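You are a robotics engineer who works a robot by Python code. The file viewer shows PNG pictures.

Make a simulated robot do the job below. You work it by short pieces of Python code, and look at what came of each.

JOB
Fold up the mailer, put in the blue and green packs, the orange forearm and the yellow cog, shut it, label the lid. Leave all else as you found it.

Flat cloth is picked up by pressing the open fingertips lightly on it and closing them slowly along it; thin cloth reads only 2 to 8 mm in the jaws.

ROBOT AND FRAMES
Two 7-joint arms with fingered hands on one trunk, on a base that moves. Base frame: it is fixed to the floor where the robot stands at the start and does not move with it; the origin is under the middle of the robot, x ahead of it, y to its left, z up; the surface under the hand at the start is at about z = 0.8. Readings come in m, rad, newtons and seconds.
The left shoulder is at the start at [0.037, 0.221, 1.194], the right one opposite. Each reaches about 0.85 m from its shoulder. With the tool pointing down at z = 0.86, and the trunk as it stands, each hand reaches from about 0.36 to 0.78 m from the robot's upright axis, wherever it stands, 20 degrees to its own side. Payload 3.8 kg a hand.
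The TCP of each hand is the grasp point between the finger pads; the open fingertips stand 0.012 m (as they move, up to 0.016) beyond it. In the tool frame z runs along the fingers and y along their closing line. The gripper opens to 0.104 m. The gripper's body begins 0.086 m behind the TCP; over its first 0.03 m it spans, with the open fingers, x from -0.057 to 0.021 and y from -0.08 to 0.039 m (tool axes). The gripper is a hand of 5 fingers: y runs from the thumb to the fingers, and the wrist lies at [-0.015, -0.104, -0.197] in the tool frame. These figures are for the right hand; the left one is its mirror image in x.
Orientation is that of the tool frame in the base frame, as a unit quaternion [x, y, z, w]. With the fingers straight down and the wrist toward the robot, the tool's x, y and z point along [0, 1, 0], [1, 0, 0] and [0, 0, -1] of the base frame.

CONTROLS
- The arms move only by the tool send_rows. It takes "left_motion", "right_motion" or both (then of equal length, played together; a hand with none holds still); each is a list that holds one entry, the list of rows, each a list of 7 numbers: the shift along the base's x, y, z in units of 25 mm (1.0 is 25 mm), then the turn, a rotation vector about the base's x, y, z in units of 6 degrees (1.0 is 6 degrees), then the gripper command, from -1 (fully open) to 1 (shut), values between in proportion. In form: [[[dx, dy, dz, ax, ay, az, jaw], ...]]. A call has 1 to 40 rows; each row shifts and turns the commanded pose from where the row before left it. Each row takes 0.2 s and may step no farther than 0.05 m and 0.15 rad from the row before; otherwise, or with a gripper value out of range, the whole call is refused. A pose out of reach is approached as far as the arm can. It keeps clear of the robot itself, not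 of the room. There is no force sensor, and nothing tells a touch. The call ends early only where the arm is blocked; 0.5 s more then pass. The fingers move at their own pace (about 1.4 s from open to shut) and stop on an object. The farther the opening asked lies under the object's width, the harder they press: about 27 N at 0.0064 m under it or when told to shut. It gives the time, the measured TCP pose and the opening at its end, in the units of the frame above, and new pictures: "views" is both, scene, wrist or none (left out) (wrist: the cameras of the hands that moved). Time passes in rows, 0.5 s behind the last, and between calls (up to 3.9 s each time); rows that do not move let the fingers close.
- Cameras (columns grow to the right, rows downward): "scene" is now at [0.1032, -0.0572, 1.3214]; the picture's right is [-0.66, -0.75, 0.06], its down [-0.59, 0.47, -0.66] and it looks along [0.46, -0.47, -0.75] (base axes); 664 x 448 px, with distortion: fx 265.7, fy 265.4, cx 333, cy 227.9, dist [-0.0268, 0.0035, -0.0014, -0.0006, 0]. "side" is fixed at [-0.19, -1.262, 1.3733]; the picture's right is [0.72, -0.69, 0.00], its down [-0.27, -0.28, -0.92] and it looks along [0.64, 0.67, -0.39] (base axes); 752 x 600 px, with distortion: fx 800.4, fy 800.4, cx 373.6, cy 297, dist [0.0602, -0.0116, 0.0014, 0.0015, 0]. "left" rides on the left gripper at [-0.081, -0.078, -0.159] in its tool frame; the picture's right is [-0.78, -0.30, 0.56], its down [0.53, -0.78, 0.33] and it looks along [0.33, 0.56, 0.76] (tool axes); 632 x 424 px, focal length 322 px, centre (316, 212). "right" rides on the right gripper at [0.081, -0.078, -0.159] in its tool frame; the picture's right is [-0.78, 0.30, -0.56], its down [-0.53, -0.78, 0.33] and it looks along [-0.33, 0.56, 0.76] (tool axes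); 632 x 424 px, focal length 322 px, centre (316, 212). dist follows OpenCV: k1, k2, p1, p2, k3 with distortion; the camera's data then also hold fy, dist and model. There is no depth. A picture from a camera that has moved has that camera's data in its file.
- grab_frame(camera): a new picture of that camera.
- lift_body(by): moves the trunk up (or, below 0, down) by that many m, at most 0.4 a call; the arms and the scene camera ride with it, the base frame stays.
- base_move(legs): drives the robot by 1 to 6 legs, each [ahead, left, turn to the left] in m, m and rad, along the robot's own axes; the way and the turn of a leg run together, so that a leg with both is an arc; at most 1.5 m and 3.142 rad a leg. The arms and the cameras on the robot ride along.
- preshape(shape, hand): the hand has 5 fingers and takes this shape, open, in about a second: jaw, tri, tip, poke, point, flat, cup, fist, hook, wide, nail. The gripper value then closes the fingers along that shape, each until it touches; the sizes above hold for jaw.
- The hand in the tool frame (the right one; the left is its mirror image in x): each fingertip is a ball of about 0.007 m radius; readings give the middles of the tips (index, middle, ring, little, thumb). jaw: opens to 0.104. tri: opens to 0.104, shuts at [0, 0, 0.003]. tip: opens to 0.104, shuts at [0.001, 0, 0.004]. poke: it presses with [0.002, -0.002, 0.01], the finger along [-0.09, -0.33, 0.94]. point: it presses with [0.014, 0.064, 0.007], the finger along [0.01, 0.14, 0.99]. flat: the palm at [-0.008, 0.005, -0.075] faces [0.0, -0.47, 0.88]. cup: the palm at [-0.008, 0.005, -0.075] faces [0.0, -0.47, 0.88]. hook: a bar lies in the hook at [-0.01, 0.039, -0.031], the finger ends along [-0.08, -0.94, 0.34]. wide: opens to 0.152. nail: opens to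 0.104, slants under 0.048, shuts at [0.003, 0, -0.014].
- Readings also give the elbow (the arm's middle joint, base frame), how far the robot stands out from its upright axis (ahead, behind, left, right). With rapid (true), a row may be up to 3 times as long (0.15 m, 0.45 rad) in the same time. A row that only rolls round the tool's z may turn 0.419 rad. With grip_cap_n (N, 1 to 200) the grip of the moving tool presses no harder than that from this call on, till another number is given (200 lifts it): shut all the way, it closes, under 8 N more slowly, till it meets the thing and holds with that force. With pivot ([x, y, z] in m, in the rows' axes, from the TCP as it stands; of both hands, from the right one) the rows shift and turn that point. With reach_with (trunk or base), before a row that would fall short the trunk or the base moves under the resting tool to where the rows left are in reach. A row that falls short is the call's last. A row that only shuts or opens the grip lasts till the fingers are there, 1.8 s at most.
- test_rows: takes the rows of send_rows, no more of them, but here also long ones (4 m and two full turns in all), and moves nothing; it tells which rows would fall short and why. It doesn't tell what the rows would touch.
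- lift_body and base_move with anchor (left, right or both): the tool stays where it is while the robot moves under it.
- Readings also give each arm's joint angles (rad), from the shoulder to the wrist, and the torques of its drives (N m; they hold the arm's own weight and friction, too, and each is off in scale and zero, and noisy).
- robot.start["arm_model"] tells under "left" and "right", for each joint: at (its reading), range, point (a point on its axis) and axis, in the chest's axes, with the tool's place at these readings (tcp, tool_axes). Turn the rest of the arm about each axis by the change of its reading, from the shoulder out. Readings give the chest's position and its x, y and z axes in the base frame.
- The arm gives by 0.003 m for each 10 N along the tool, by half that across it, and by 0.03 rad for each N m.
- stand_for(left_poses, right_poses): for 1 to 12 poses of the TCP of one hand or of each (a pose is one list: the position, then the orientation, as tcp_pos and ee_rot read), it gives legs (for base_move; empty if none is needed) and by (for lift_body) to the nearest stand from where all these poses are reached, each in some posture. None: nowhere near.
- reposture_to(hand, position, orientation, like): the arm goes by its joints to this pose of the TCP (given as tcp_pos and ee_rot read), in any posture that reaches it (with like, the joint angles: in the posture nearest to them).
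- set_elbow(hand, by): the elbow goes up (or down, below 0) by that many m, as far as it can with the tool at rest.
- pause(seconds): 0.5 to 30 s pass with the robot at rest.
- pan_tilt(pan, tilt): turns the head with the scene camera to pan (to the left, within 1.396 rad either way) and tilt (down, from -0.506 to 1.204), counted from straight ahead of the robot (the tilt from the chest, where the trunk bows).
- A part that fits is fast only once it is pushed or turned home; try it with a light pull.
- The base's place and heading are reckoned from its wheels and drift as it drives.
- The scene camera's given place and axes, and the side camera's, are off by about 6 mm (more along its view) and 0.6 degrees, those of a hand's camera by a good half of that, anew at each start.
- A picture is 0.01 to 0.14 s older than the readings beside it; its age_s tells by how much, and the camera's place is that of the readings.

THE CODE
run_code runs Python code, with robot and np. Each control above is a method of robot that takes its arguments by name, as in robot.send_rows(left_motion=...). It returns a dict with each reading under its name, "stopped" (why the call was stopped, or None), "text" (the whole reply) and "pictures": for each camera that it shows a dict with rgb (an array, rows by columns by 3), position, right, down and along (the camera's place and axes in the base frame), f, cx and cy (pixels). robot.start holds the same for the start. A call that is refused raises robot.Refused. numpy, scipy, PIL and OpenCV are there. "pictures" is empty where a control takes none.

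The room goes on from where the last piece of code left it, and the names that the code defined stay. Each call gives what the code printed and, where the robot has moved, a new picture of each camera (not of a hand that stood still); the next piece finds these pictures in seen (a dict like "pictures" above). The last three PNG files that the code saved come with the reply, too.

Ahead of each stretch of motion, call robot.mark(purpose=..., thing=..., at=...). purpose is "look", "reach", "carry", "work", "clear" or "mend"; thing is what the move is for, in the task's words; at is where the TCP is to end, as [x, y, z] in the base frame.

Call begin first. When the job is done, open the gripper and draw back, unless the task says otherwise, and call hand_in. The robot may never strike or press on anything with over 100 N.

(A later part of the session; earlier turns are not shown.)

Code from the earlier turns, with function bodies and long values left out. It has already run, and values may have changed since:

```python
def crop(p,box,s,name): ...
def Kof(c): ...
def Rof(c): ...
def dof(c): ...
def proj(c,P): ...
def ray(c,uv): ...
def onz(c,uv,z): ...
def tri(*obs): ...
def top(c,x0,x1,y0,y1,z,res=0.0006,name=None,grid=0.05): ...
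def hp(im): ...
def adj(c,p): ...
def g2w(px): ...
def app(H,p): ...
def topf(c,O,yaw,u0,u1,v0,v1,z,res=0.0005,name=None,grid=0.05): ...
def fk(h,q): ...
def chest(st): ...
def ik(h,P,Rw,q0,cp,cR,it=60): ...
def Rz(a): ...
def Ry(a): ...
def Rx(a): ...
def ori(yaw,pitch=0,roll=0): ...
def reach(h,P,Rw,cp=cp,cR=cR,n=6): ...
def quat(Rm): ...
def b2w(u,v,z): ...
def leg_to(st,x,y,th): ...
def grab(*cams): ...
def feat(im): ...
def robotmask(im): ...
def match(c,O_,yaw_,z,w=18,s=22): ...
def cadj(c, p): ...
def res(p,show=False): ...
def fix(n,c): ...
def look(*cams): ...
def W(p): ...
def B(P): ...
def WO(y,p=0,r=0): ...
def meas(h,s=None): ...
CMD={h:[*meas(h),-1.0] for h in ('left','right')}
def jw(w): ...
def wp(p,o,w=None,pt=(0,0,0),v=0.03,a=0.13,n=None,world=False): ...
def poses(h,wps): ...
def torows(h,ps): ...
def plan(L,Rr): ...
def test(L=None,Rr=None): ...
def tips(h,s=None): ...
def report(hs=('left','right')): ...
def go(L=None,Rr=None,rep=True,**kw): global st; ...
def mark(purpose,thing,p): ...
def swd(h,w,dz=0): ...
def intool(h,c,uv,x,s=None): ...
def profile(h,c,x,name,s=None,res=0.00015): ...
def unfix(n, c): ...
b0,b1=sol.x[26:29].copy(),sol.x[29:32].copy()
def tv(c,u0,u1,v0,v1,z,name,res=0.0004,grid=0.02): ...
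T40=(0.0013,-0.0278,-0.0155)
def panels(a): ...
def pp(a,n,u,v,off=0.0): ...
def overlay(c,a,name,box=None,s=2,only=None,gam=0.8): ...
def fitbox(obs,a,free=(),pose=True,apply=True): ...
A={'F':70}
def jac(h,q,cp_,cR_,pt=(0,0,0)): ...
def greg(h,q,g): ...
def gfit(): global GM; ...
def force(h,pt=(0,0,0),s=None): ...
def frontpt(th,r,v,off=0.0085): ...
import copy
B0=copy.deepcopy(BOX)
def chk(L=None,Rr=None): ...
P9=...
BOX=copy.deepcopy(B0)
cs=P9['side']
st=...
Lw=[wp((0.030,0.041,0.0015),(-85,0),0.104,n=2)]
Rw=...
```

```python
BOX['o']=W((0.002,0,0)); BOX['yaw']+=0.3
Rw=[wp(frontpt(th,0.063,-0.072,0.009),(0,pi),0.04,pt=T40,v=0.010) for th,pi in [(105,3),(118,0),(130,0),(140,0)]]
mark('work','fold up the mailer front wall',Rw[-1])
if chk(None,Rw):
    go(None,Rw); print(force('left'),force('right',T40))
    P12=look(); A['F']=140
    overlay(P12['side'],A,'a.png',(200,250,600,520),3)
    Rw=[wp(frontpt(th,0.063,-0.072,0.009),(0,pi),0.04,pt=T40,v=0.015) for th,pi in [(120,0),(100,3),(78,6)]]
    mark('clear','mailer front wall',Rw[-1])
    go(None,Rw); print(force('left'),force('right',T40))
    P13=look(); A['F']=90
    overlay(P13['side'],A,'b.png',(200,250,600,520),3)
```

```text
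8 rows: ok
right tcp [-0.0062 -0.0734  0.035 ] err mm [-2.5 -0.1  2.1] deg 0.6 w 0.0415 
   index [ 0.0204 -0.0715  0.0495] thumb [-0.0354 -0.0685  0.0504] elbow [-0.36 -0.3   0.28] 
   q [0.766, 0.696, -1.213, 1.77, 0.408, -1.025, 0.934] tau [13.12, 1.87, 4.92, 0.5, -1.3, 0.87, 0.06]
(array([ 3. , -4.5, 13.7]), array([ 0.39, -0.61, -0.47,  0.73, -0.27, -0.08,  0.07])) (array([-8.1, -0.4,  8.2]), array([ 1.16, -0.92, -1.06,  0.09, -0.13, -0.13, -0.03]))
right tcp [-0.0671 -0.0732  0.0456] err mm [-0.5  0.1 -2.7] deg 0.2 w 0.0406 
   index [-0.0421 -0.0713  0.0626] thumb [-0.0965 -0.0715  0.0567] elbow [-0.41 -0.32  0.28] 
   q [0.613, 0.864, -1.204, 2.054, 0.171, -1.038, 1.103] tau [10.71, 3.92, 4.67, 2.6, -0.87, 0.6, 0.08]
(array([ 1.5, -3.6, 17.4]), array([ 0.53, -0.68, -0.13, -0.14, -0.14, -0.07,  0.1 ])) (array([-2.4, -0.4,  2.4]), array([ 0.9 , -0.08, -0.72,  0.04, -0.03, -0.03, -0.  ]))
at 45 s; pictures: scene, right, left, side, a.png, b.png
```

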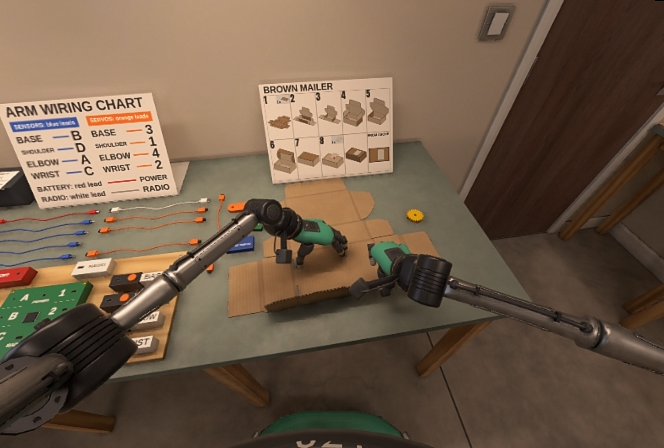

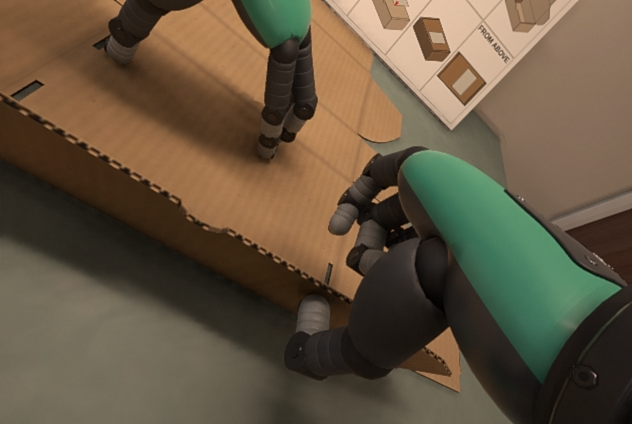

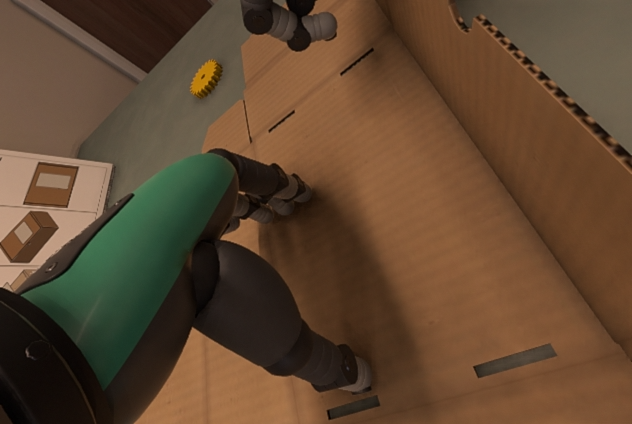

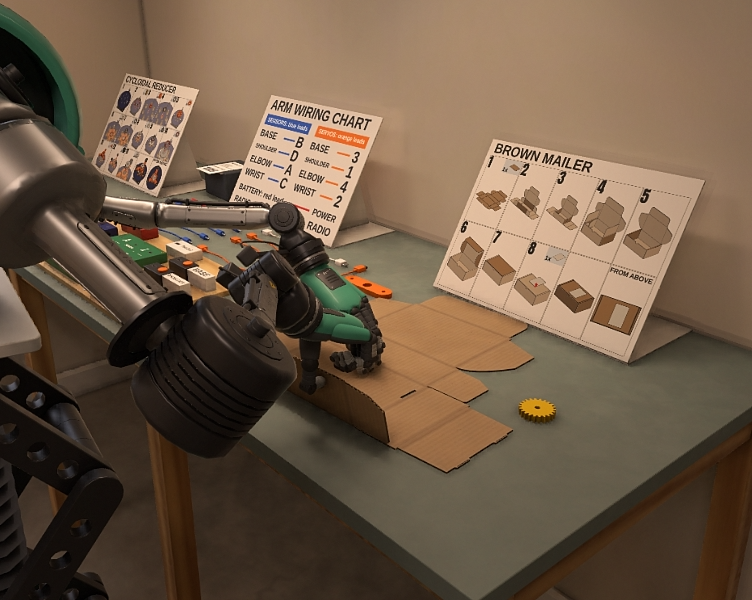

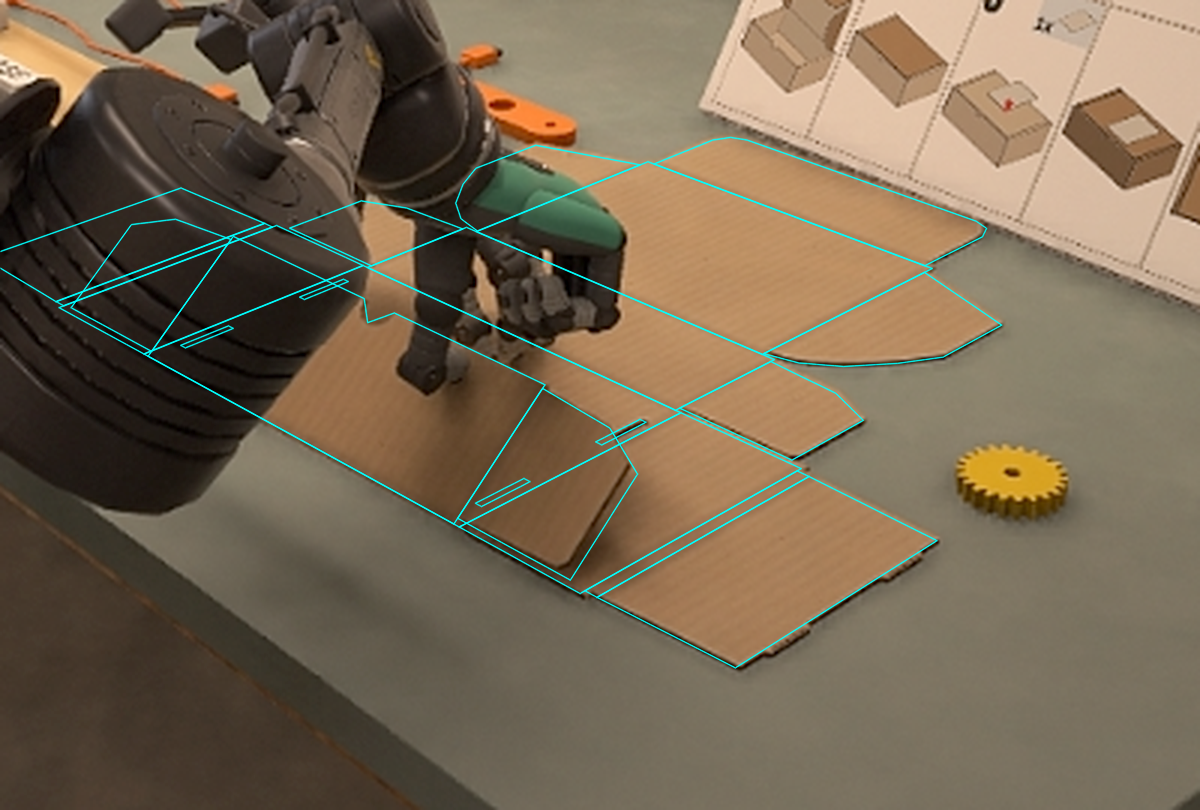

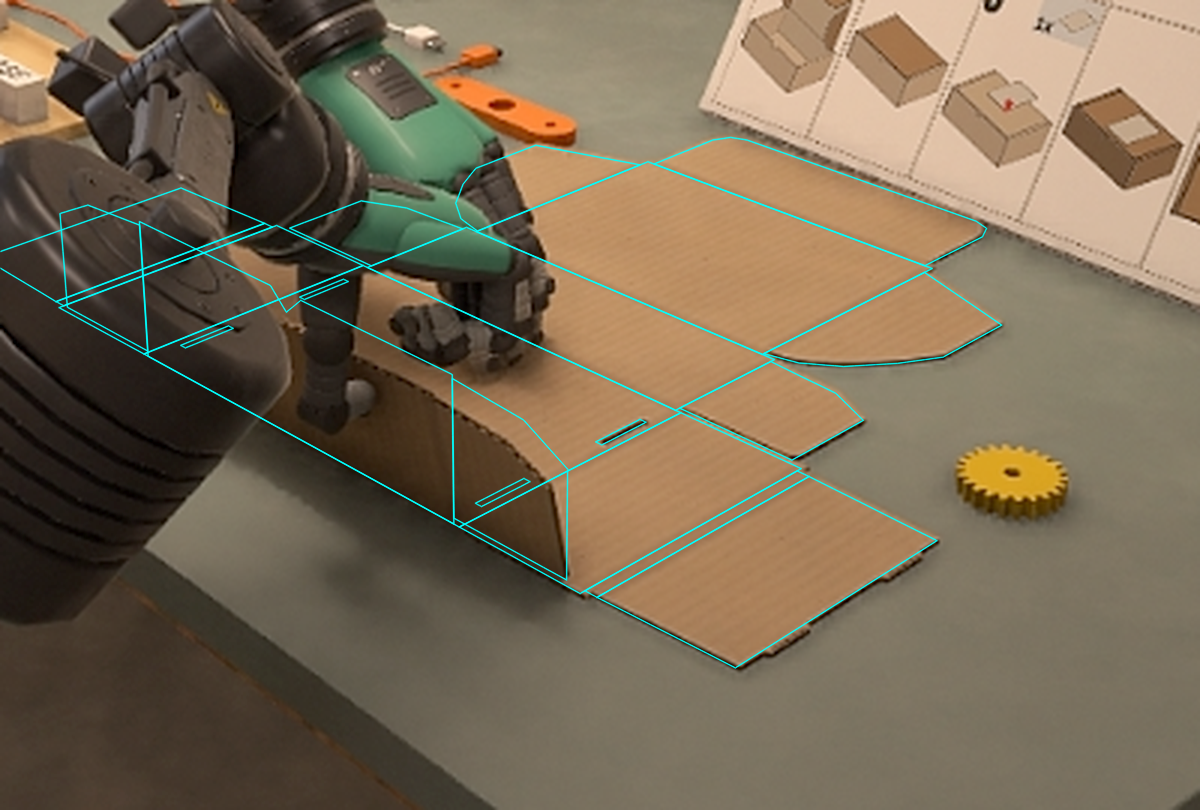

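```python
Rw=[wp(frontpt(th,0.063,-0.072,0.009),(0,pi),0.04,pt=T40,v=0.012) for th,pi in [(55,12)]]
mark('clear','mailer front wall',Rw[-1])
go(None,Rw); print(force('left'),force('right',T40))
P14=look(); A['F']=65
overlay(P14['side'],A,'b.png',(260,330,460,480),6); overlay(P14['left'],A,'a.png')
```

```text
right tcp [-0.0876 -0.0741  0.0373] err mm [-0.5 -0.8 -0.8] deg 0.3 w 0.0406 
   index [-0.0644 -0.0722  0.0568] thumb [-0.1181 -0.0738  0.0458] elbow [-0.44 -0.33  0.28] 
   q [0.524, 0.925, -1.243, 2.114, -0.073, -0.977, 1.255] tau [9.39, 3.67, 3.91, 2.79, -0.71, 0.33, 0.0]
(array([ 2.3, -4.1, 16.3]), array([-0.07,  0.04, -0.17,  0.41, -0.11,  0.01,  0.09])) (array([-1.7, -0.5,  2.8]), array([ 1.14, -0.96, -0.54, -0.05,  0.05, -0.13, -0.08]))
at 48 s; pictures: scene, right, side, b.png, a.png
```

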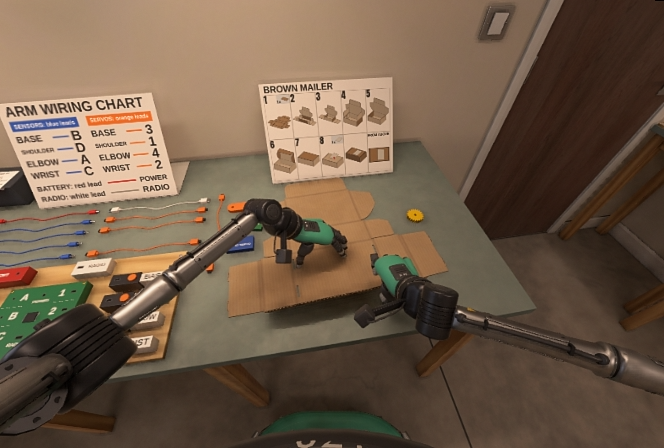

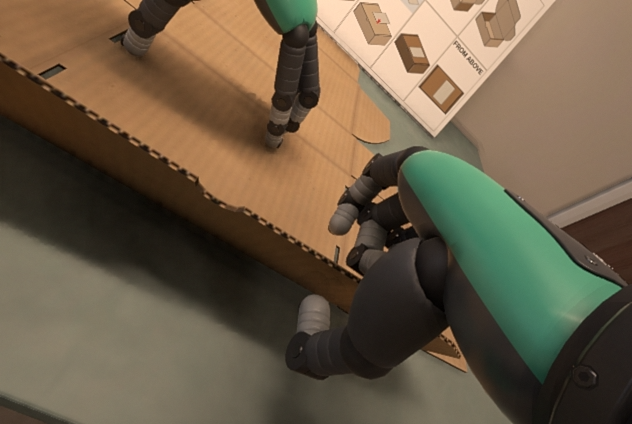

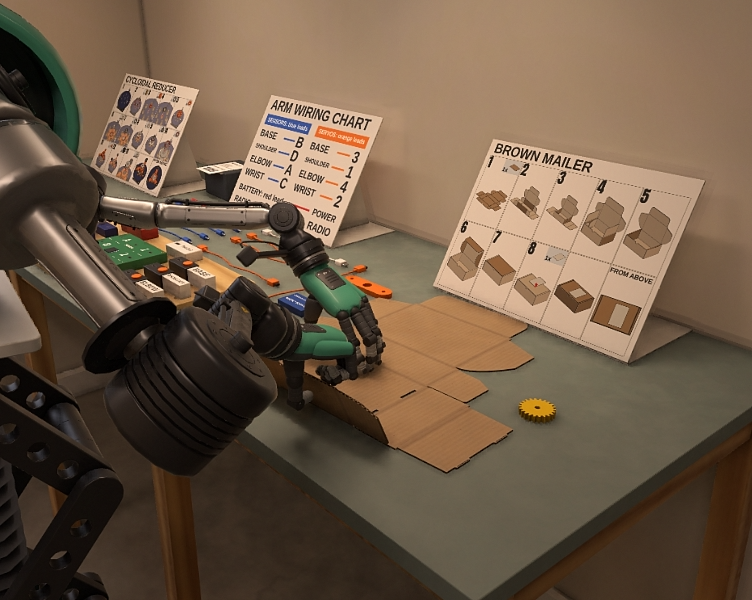

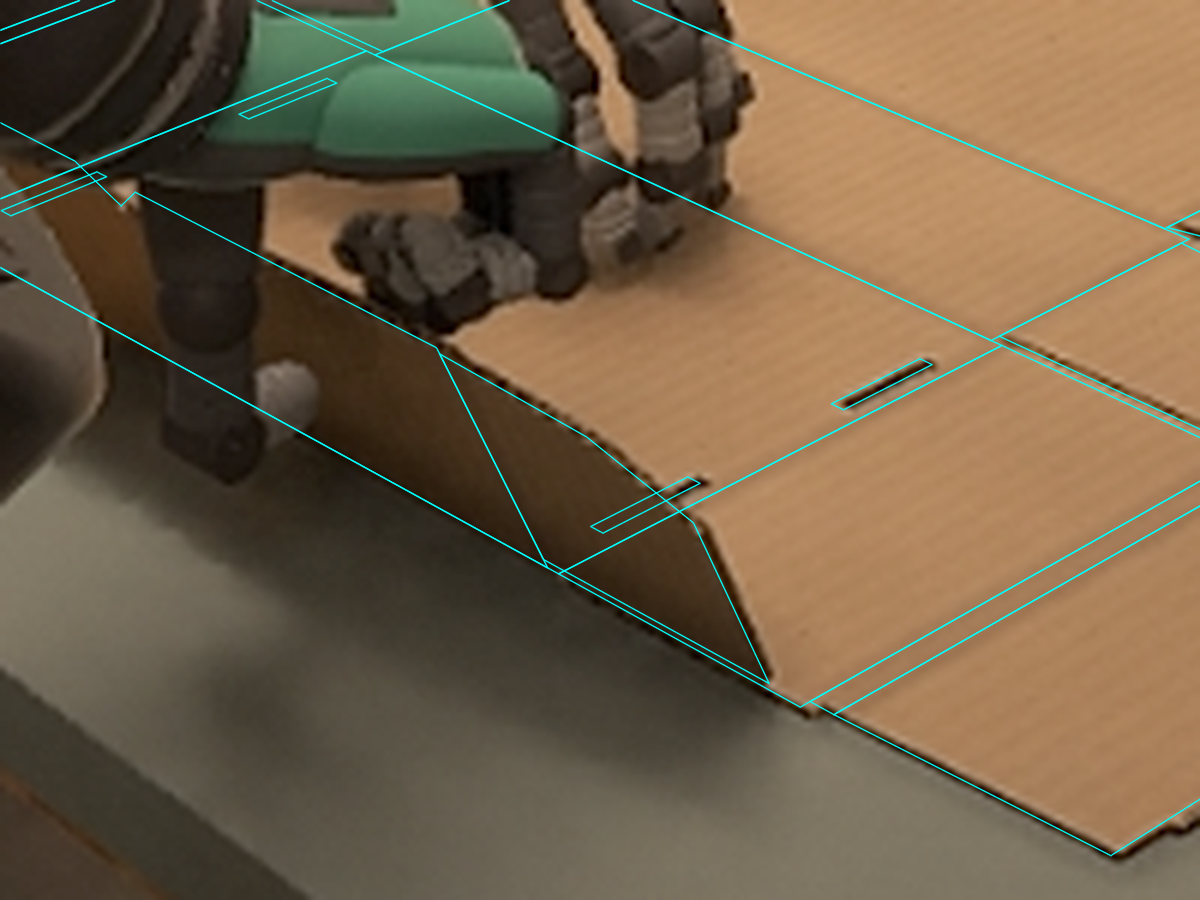

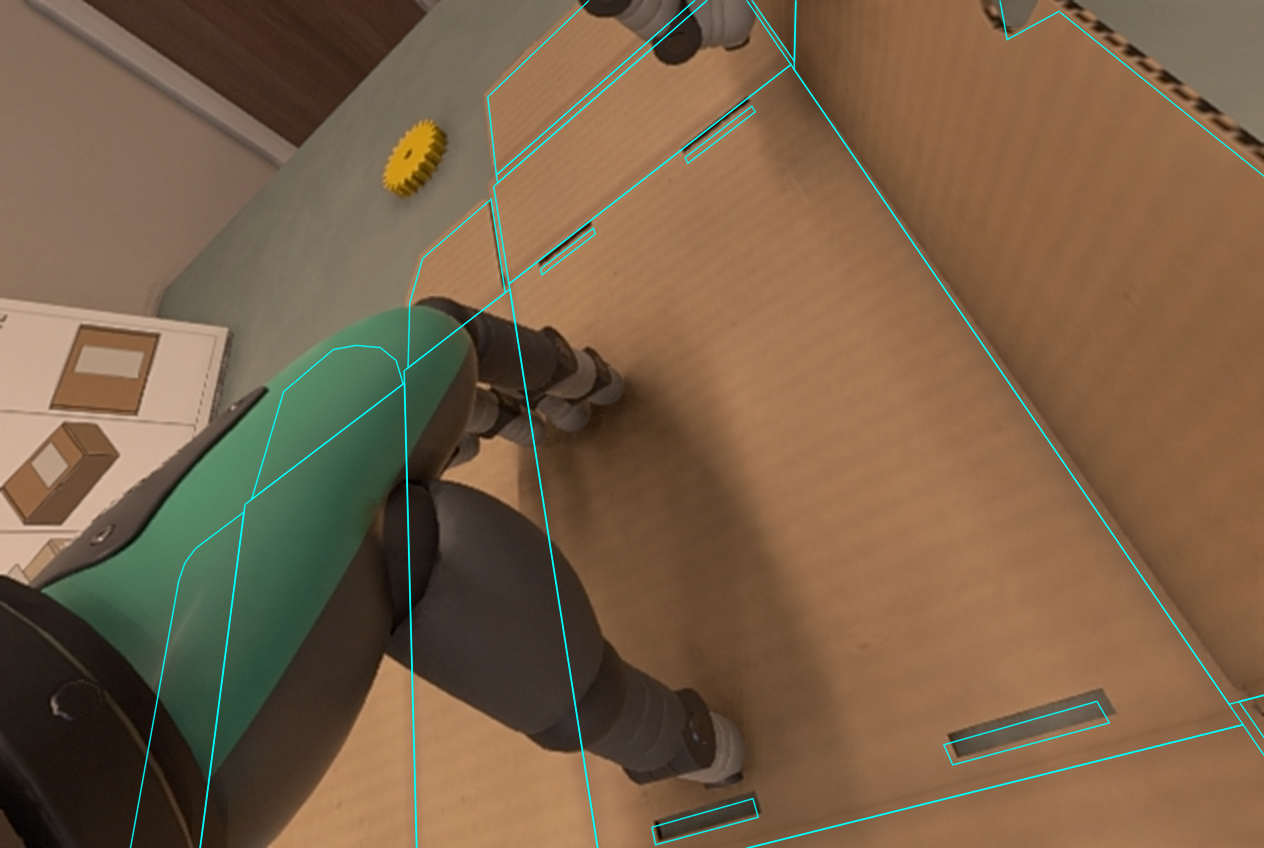

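```python
BOX['o']=W((0.001,-0.001,0))
Rw=[wp(frontpt(th,0.063,-0.074,0.009),(0,pi),0.04,pt=T40,v=0.018) for th,pi in [(75,8),(95,4),(115,0),(135,0)]]+[wp(frontpt(th,0.063,-0.074,0.009),(0,pi),0.04,pt=T40,v=0.01) for th,pi in [(150,0),(162,2),(174,4)]]
mark('work','fold up the mailer front wall',Rw[-1])
if chk(None,Rw):
    go(None,Rw); print(force('left'),force('right',T40))
    P15=look(); A['F']=170
    overlay(P15['side'],A,'a.png',(260,330,460,480),6)
```

```text
14 rows: ok
STOPPED stopped in row 14 (right hand): the arm was blocked; the commanded pose is now the measured one
time: 51.4
left_tcp_pos: [0.5328, -0.4288, 0.8131]
left_ee_rot: [0.998, 0.055, 0.008, 0.016]
left_grip_width: 0.09
left_shape: jaw
left_fingertips: [[-0.0058, 0.0582, 0.0026], [0.0066, 0.0531, 0.0054], [0.0271, 0.0604, -0.0001], [0.0429, 0.0562, -0.0192], [-0.0036, -0.0564, 0.0026]]
left_joint angles: [0.641, 0.382, -0.813, 1.34, 1.115, -1.019, -0.782]
left_joint torques: [11.57, 1.45, 3.6, 3.49, 
right tcp [ 0.011  -0.0757  0.0292] err mm [-5.5 -0.4 26.2] deg 2.0 w 0.0408 
   index [ 0.0371 -0.0735  0.0445] thumb [-0.0193 -0.073   0.0427] elbow [-0.35 -0.29  0.28] 
   q [0.778, 0.675, -1.218, 1.714, 0.394, -0.967, 0.923] tau [12.0, 0.64, 4.42, -0.29, -1.63, 2.11, 0.21]
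(array([-2.5,  0.9,  7.2]), array([ 0.57,  0.11, -0.64,  0.21, -0.05, -0.01,  0.  ])) (array([-18.4,  -4.5,  17.5]), array([ 0.29,  0.2 , -1.01,  0.72, -0.21,  0.06, -0.1 ]))
at 52 s; pictures: scene, right, side, a.png
```

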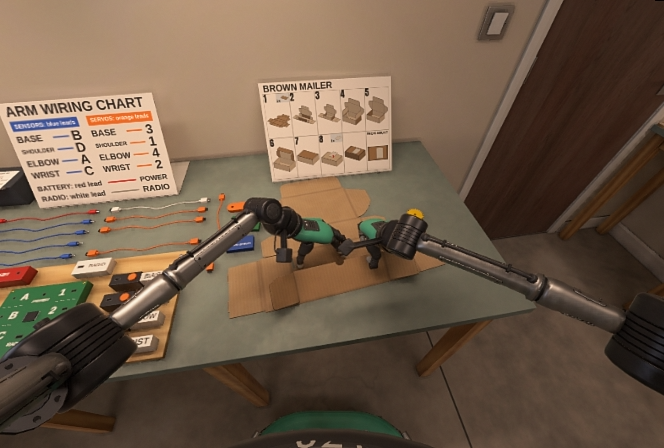

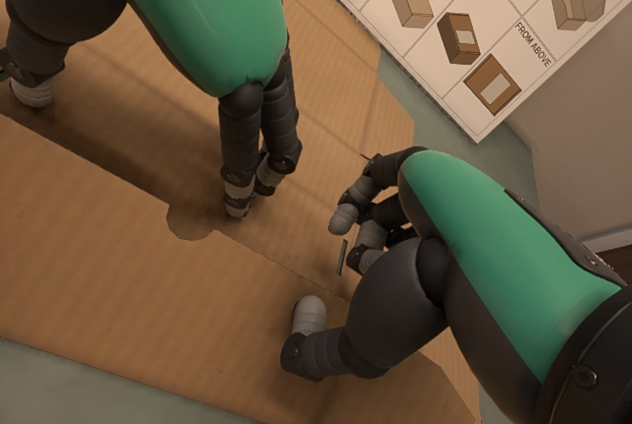

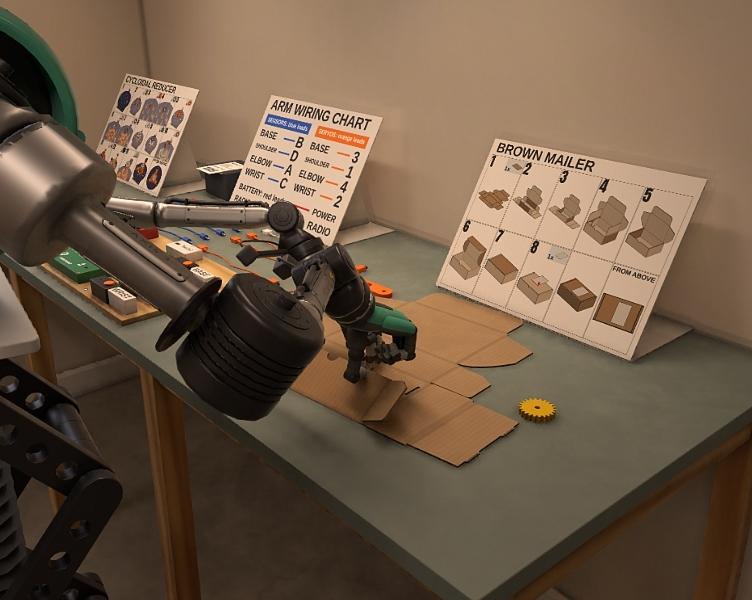

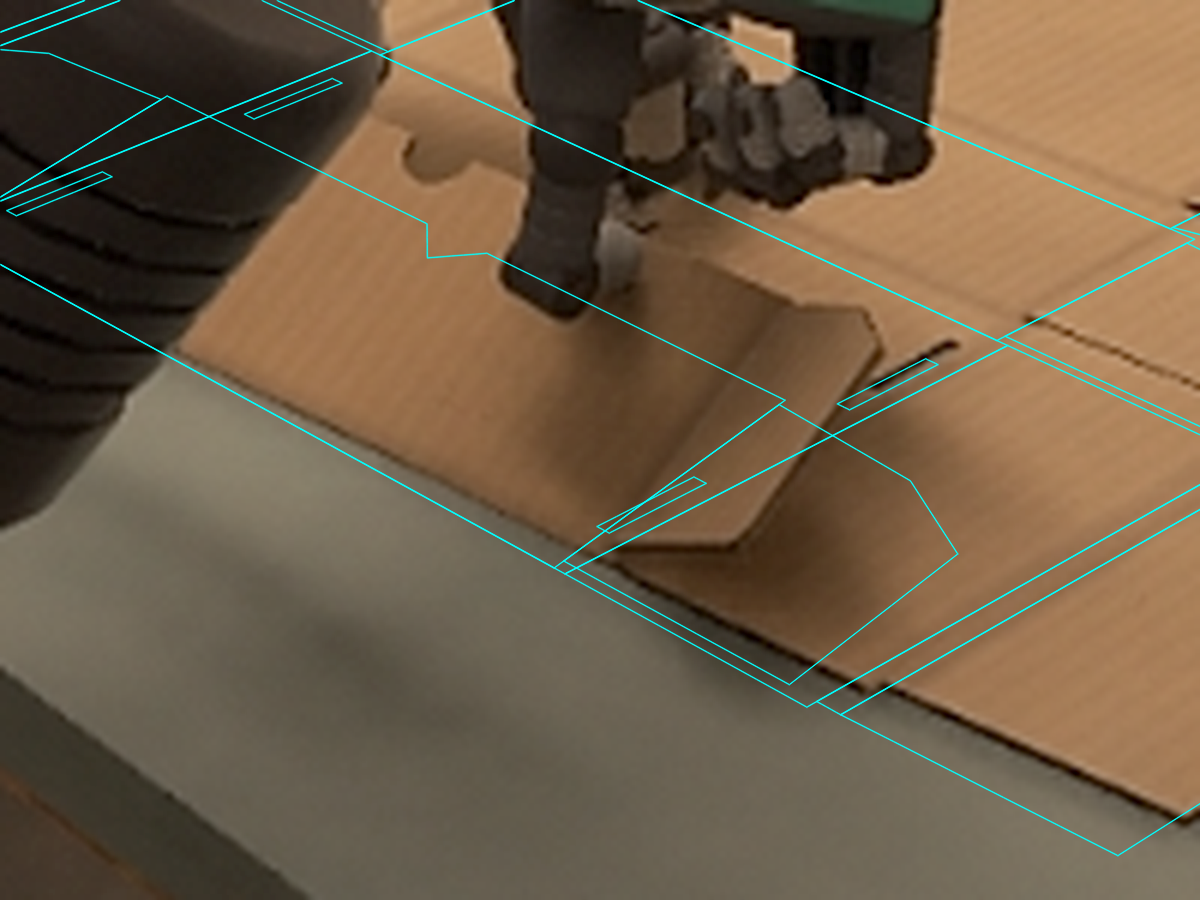

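```python
cs=P15['side']; A.update(F=140,eFR=-30,eFL=-30)
fitbox([(cs,(518,423.5),'iR',.068,-.272),(cs,(457.5,466),'iR',-.068,-.272),(cs,(532,352),'flR',.263,-.171),(cs,(260+735/6,330+545/6),'eFR',-.077,-.183),(cs,(260+880/6,330+350/6),'eFR',-.131,-.183),(cs,(260+795/6,330+305/6),'F',-.149,-.113),(P15['scene'],(229,318),'iL',-.068,.272),(P15['right'],(169,203),'F',-.149,.011),(P15['right'],(215,229),'F',-.149,-.011)],A,['F','eFR'])
CMD['left'][:2]=meas('left'); report()
overlay(P15['side'],A,'a.png',(260,280,560,480),4); overlay(P15['left'],A,'b.png'); overlay(P15['scene'],A,'c.png',(200,170,480,370),4)
```

```text
shift [ 0.0043 -0.0027] turn 2.78 {'F': np.float64(147.7), 'eFR': np.float64(-35.0)} res [2.4 2.5 1.9 0.5 0.6 1.2 0.6 0.7 2.1]
left tcp [0.0304 0.0391 0.0117] err mm [0. 0. 0.] deg 0.0 w 0.09 
   index [ 0.0271 -0.0194  0.0109] thumb [0.0245 0.0952 0.0072] elbow [-0.18  0.39  0.23] 
   q [0.641, 0.382, -0.813, 1.34, 1.115, -1.019, -0.782] tau [11.57, 1.45, 3.6, 3.49, -0.23, 0.53, 0.05]
right tcp [ 0.0032 -0.0732  0.0292] err mm [0. 0. 0.] deg 0.0 w 0.0408 
   index [ 0.0294 -0.0723  0.0445] thumb [-0.0269 -0.0691  0.0427] elbow [-0.37 -0.27  0.28] 
   q [0.778, 0.675, -1.218, 1.714, 0.394, -0.967, 0.923] tau [12.0, 0.64, 4.42, -0.29, -1.63, 2.11, 0.21]
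at 52 s; pictures: a.png, b.png, c.png
```

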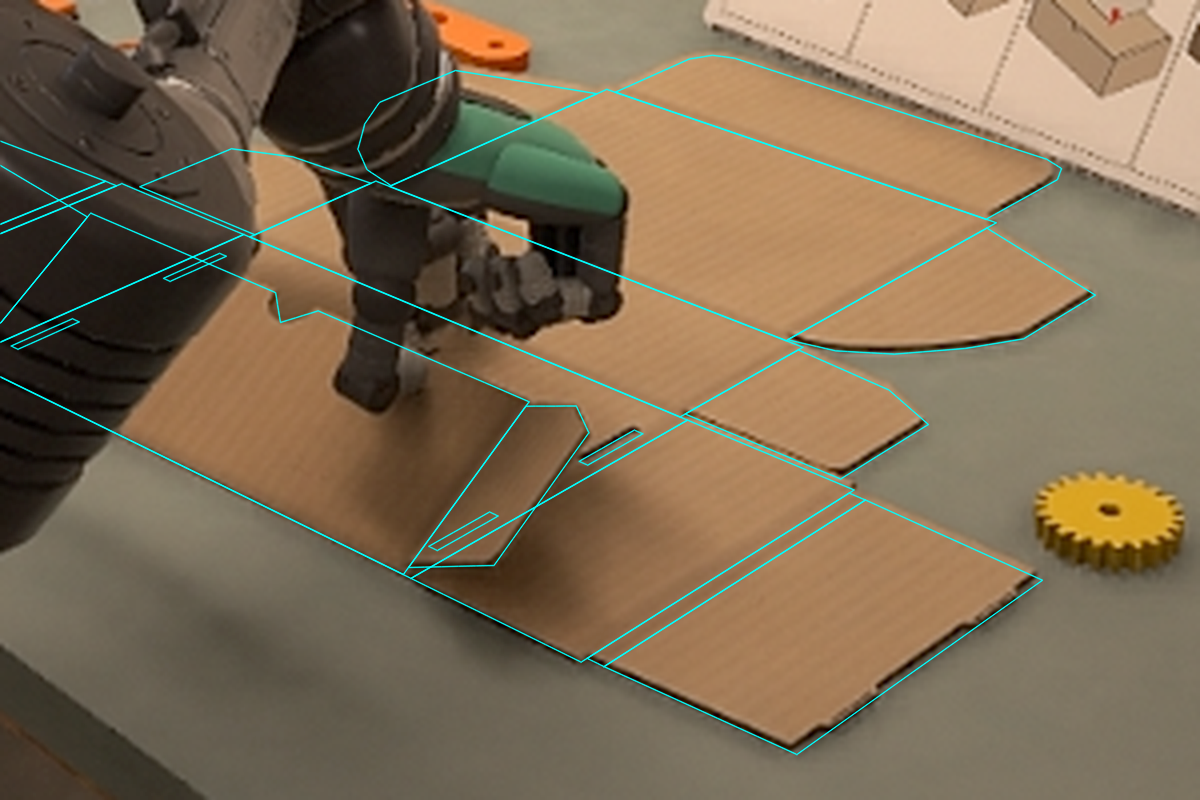

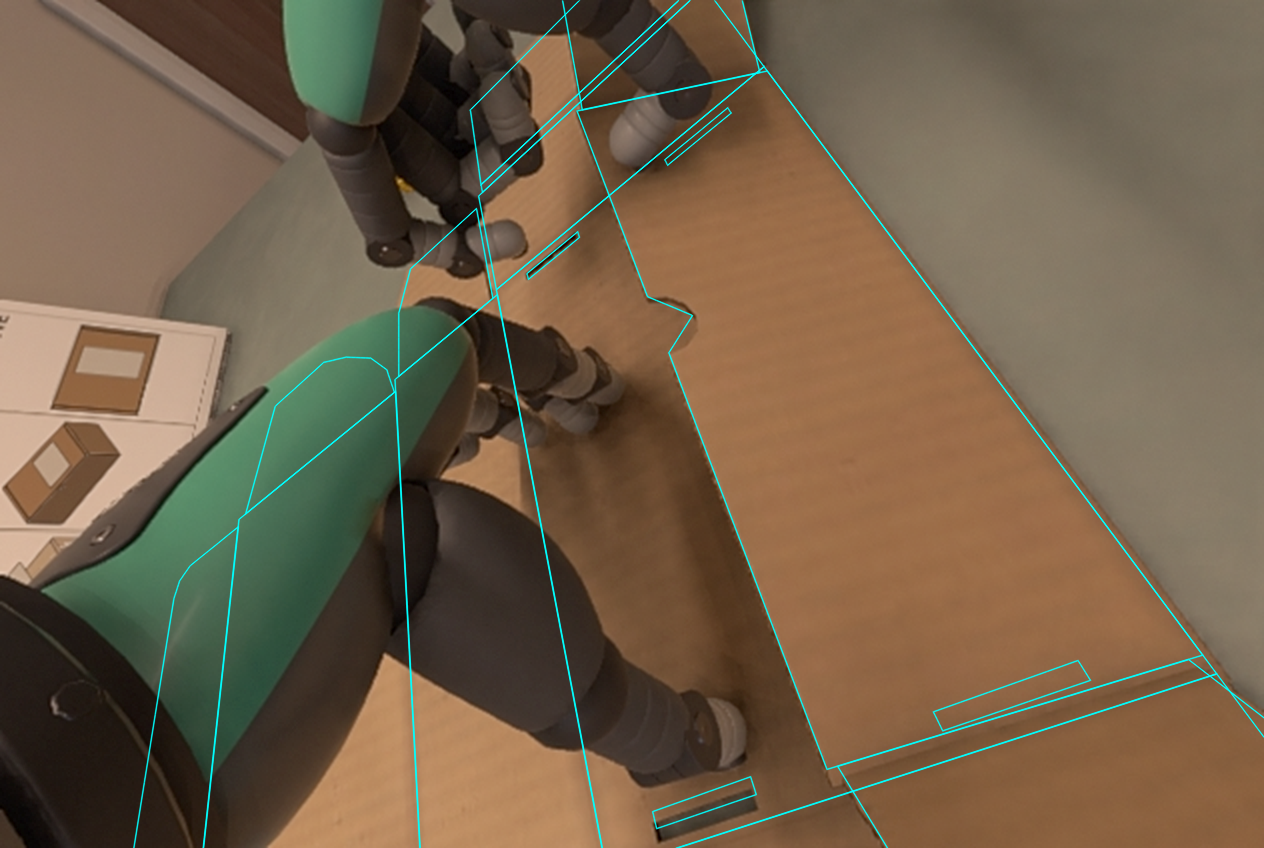

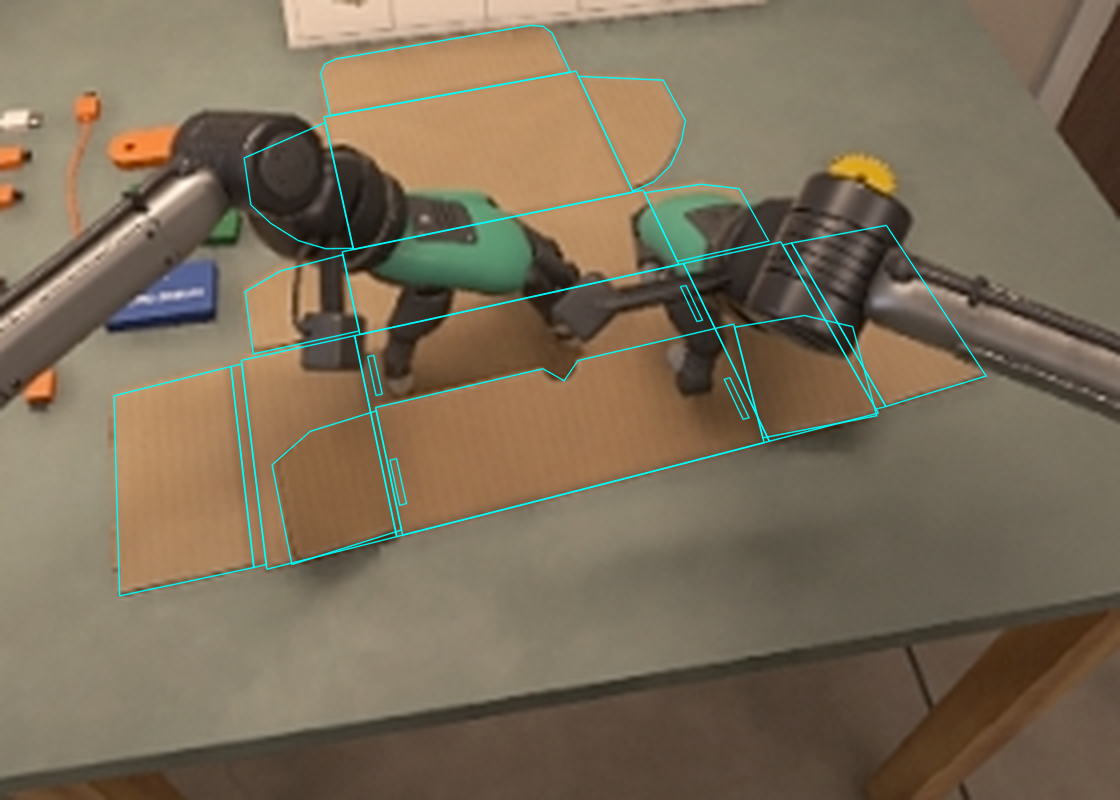

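```python
Lw=[wp((0.0304,0.0391,0.0075),CMD['left'][1],0.104,n=2)]
Rw=[wp(frontpt(th,0.063,-0.07,0.009),(0,pi),0.04,pt=T40,v=0.015) for th,pi in [(130,0),(110,0),(90,4),(68,6)]]+[wp((-0.112,-0.10,0.10),(8,6),0.04,pt=T40,v=0.02),wp((-0.07,-0.2,0.125),(30,8),0.04,pt=T40)]
mark('clear','mailer front wall',Rw[-1])
if chk(Lw,Rw):
    go(Lw,Rw); print(force('left'),force('right',T40))
    P16=look(); A.update(F=70,eFR=0,eFL=0)
    overlay(P16['side'],A,'a.png',(230,280,560,500),4)
```

```text
15 rows: ok
left tcp [0.0298 0.0391 0.0106] err mm [-0.6  0.   3.1] deg 0.5 w 0.0943 
   index [ 0.0267 -0.0193  0.0093] thumb [0.0286 0.0967 0.0071] elbow [-0.18  0.39  0.24] 
   q [0.644, 0.375, -0.819, 1.33, 1.108, -1.021, -0.775] tau [9.0, 2.74, 2.96, 1.47, -0.97, 0.49, -0.15]
right tcp [-0.0404 -0.1864  0.109 ] err mm [ 3.2 -0.1 -4.5] deg 0.6 w 0.0408 
   index [-0.0204 -0.1725  0.1271] thumb [-0.0667 -0.2005  0.1189] elbow [-0.45 -0.35  0.38] 
   q [0.983, 1.171, -1.302, 1.805, 1.48, -0.541, -0.304] tau [12.44, 4.76, 5.76, 0.95, 0.11, 0.93, 0.1]
(array([-4.7,  1.4, 13.6]), array([-0.  ,  0.08, -0.21,  0.36, -0.03, -0.01, -0.07])) (array([-0.9, -0.5,  1.6]), array([ 1.91, -0.18, -1.23, -0.04, -0.05, -0.03,  0.04]))
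at 57 s; pictures: scene, right, side, a.png
```

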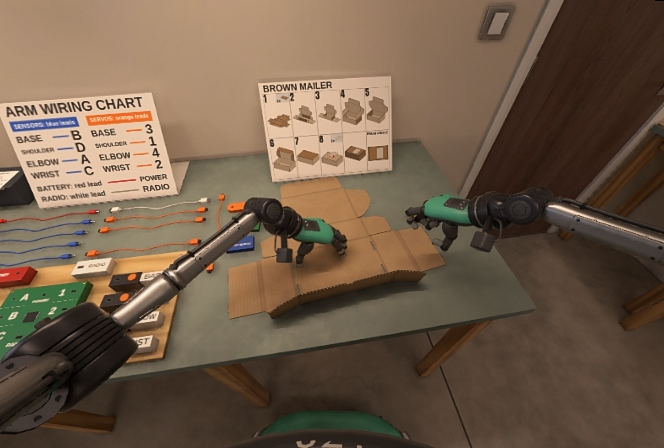

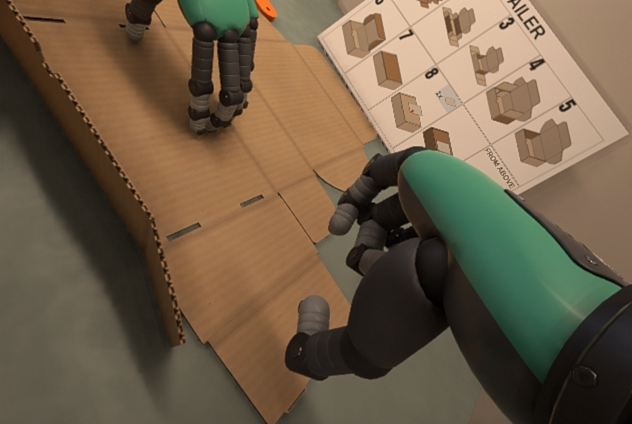

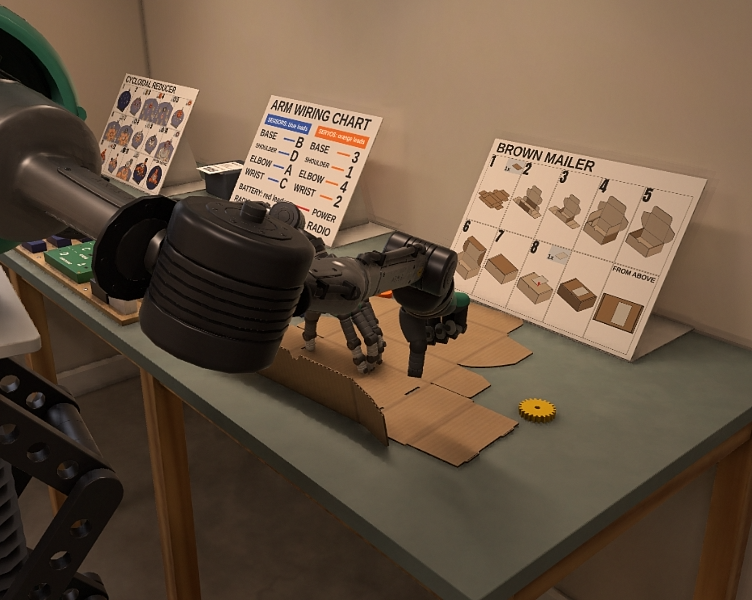

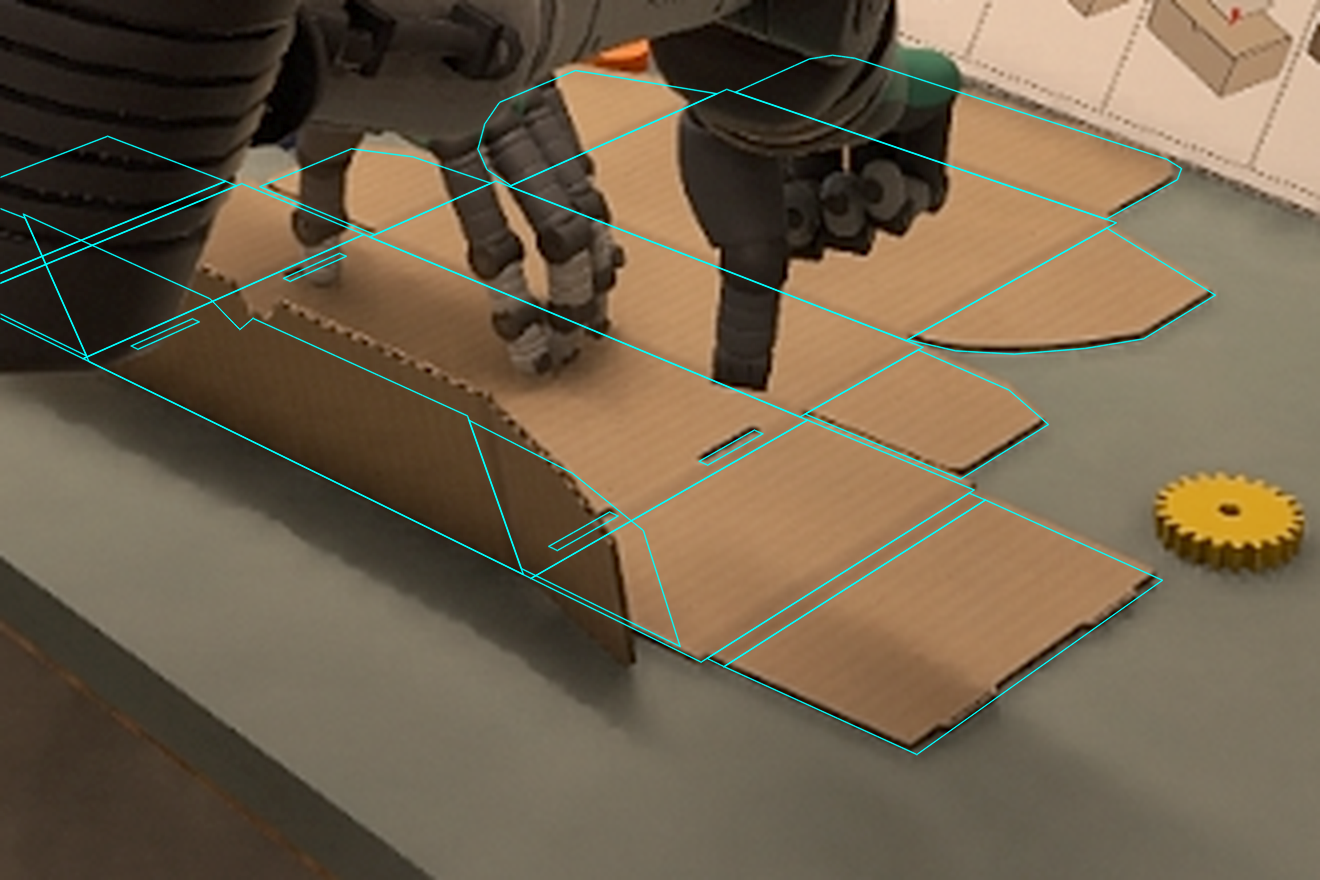

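```python
B0=copy.deepcopy(BOX); Rrel=Rz(-B0['yaw'])@CMD['left'][1]; prel=B(CMD['left'][0])
B1=dict(o=np.array([b1[0],b1[1],BOX['o'][2]])+Rz(-12)@np.array([-0.028,-0.005,0]),yaw=-12.0)
Lw=[]
for s_ in np.linspace(0,1,11)[1:]:
    BOX=dict(o=B0['o']+(B1['o']-B0['o'])*s_,yaw=B0['yaw']+(B1['yaw']-B0['yaw'])*s_)
    Lw.append(wp(prel,Rz(BOX['yaw'])@Rrel,0.104,n=1))
if chk(Lw):
    mark('mend','slide the mailer back from the card',Lw[-1])
    go(Lw); print(st['left_fingertips'],force('left'))
    P17=look(); A.update(F=82,eFR=-17,eFL=-17)
    overlay(P17['side'],A,'a.png',(200,250,600,520),3); overlay(P17['scene'],A,'b.png',(200,170,480,370),4)
```

```text
10 rows: ok
left tcp [0.0331 0.0401 0.0117] err mm [2.7 1.  4.2] deg 0.5 w 0.0922 
   index [ 0.0299 -0.0184  0.0106] thumb [0.0289 0.0991 0.0099] elbow [-0.23  0.34  0.24] 
   q [0.613, 0.417, -0.852, 1.426, 1.218, -1.122, -0.993] tau [4.88, 1.7, 0.54, 2.98, 0.23, -0.87, 0.39]
[[-0.0058, 0.0582, 0.0026], [0.0103, 0.0577, 0.0045], [0.0271, 0.0604, -0.0001], [0.0429, 0.0562, -0.0192], [-0.0017, -0.0592, 0.0001]] (array([ 4.3,  1.1, 12.2]), array([-0.42,  0.59, -0.15,  0.7 , -0.08,  0.09,  0.14]))
at 63 s; pictures: scene, left, side, a.png, b.png
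```

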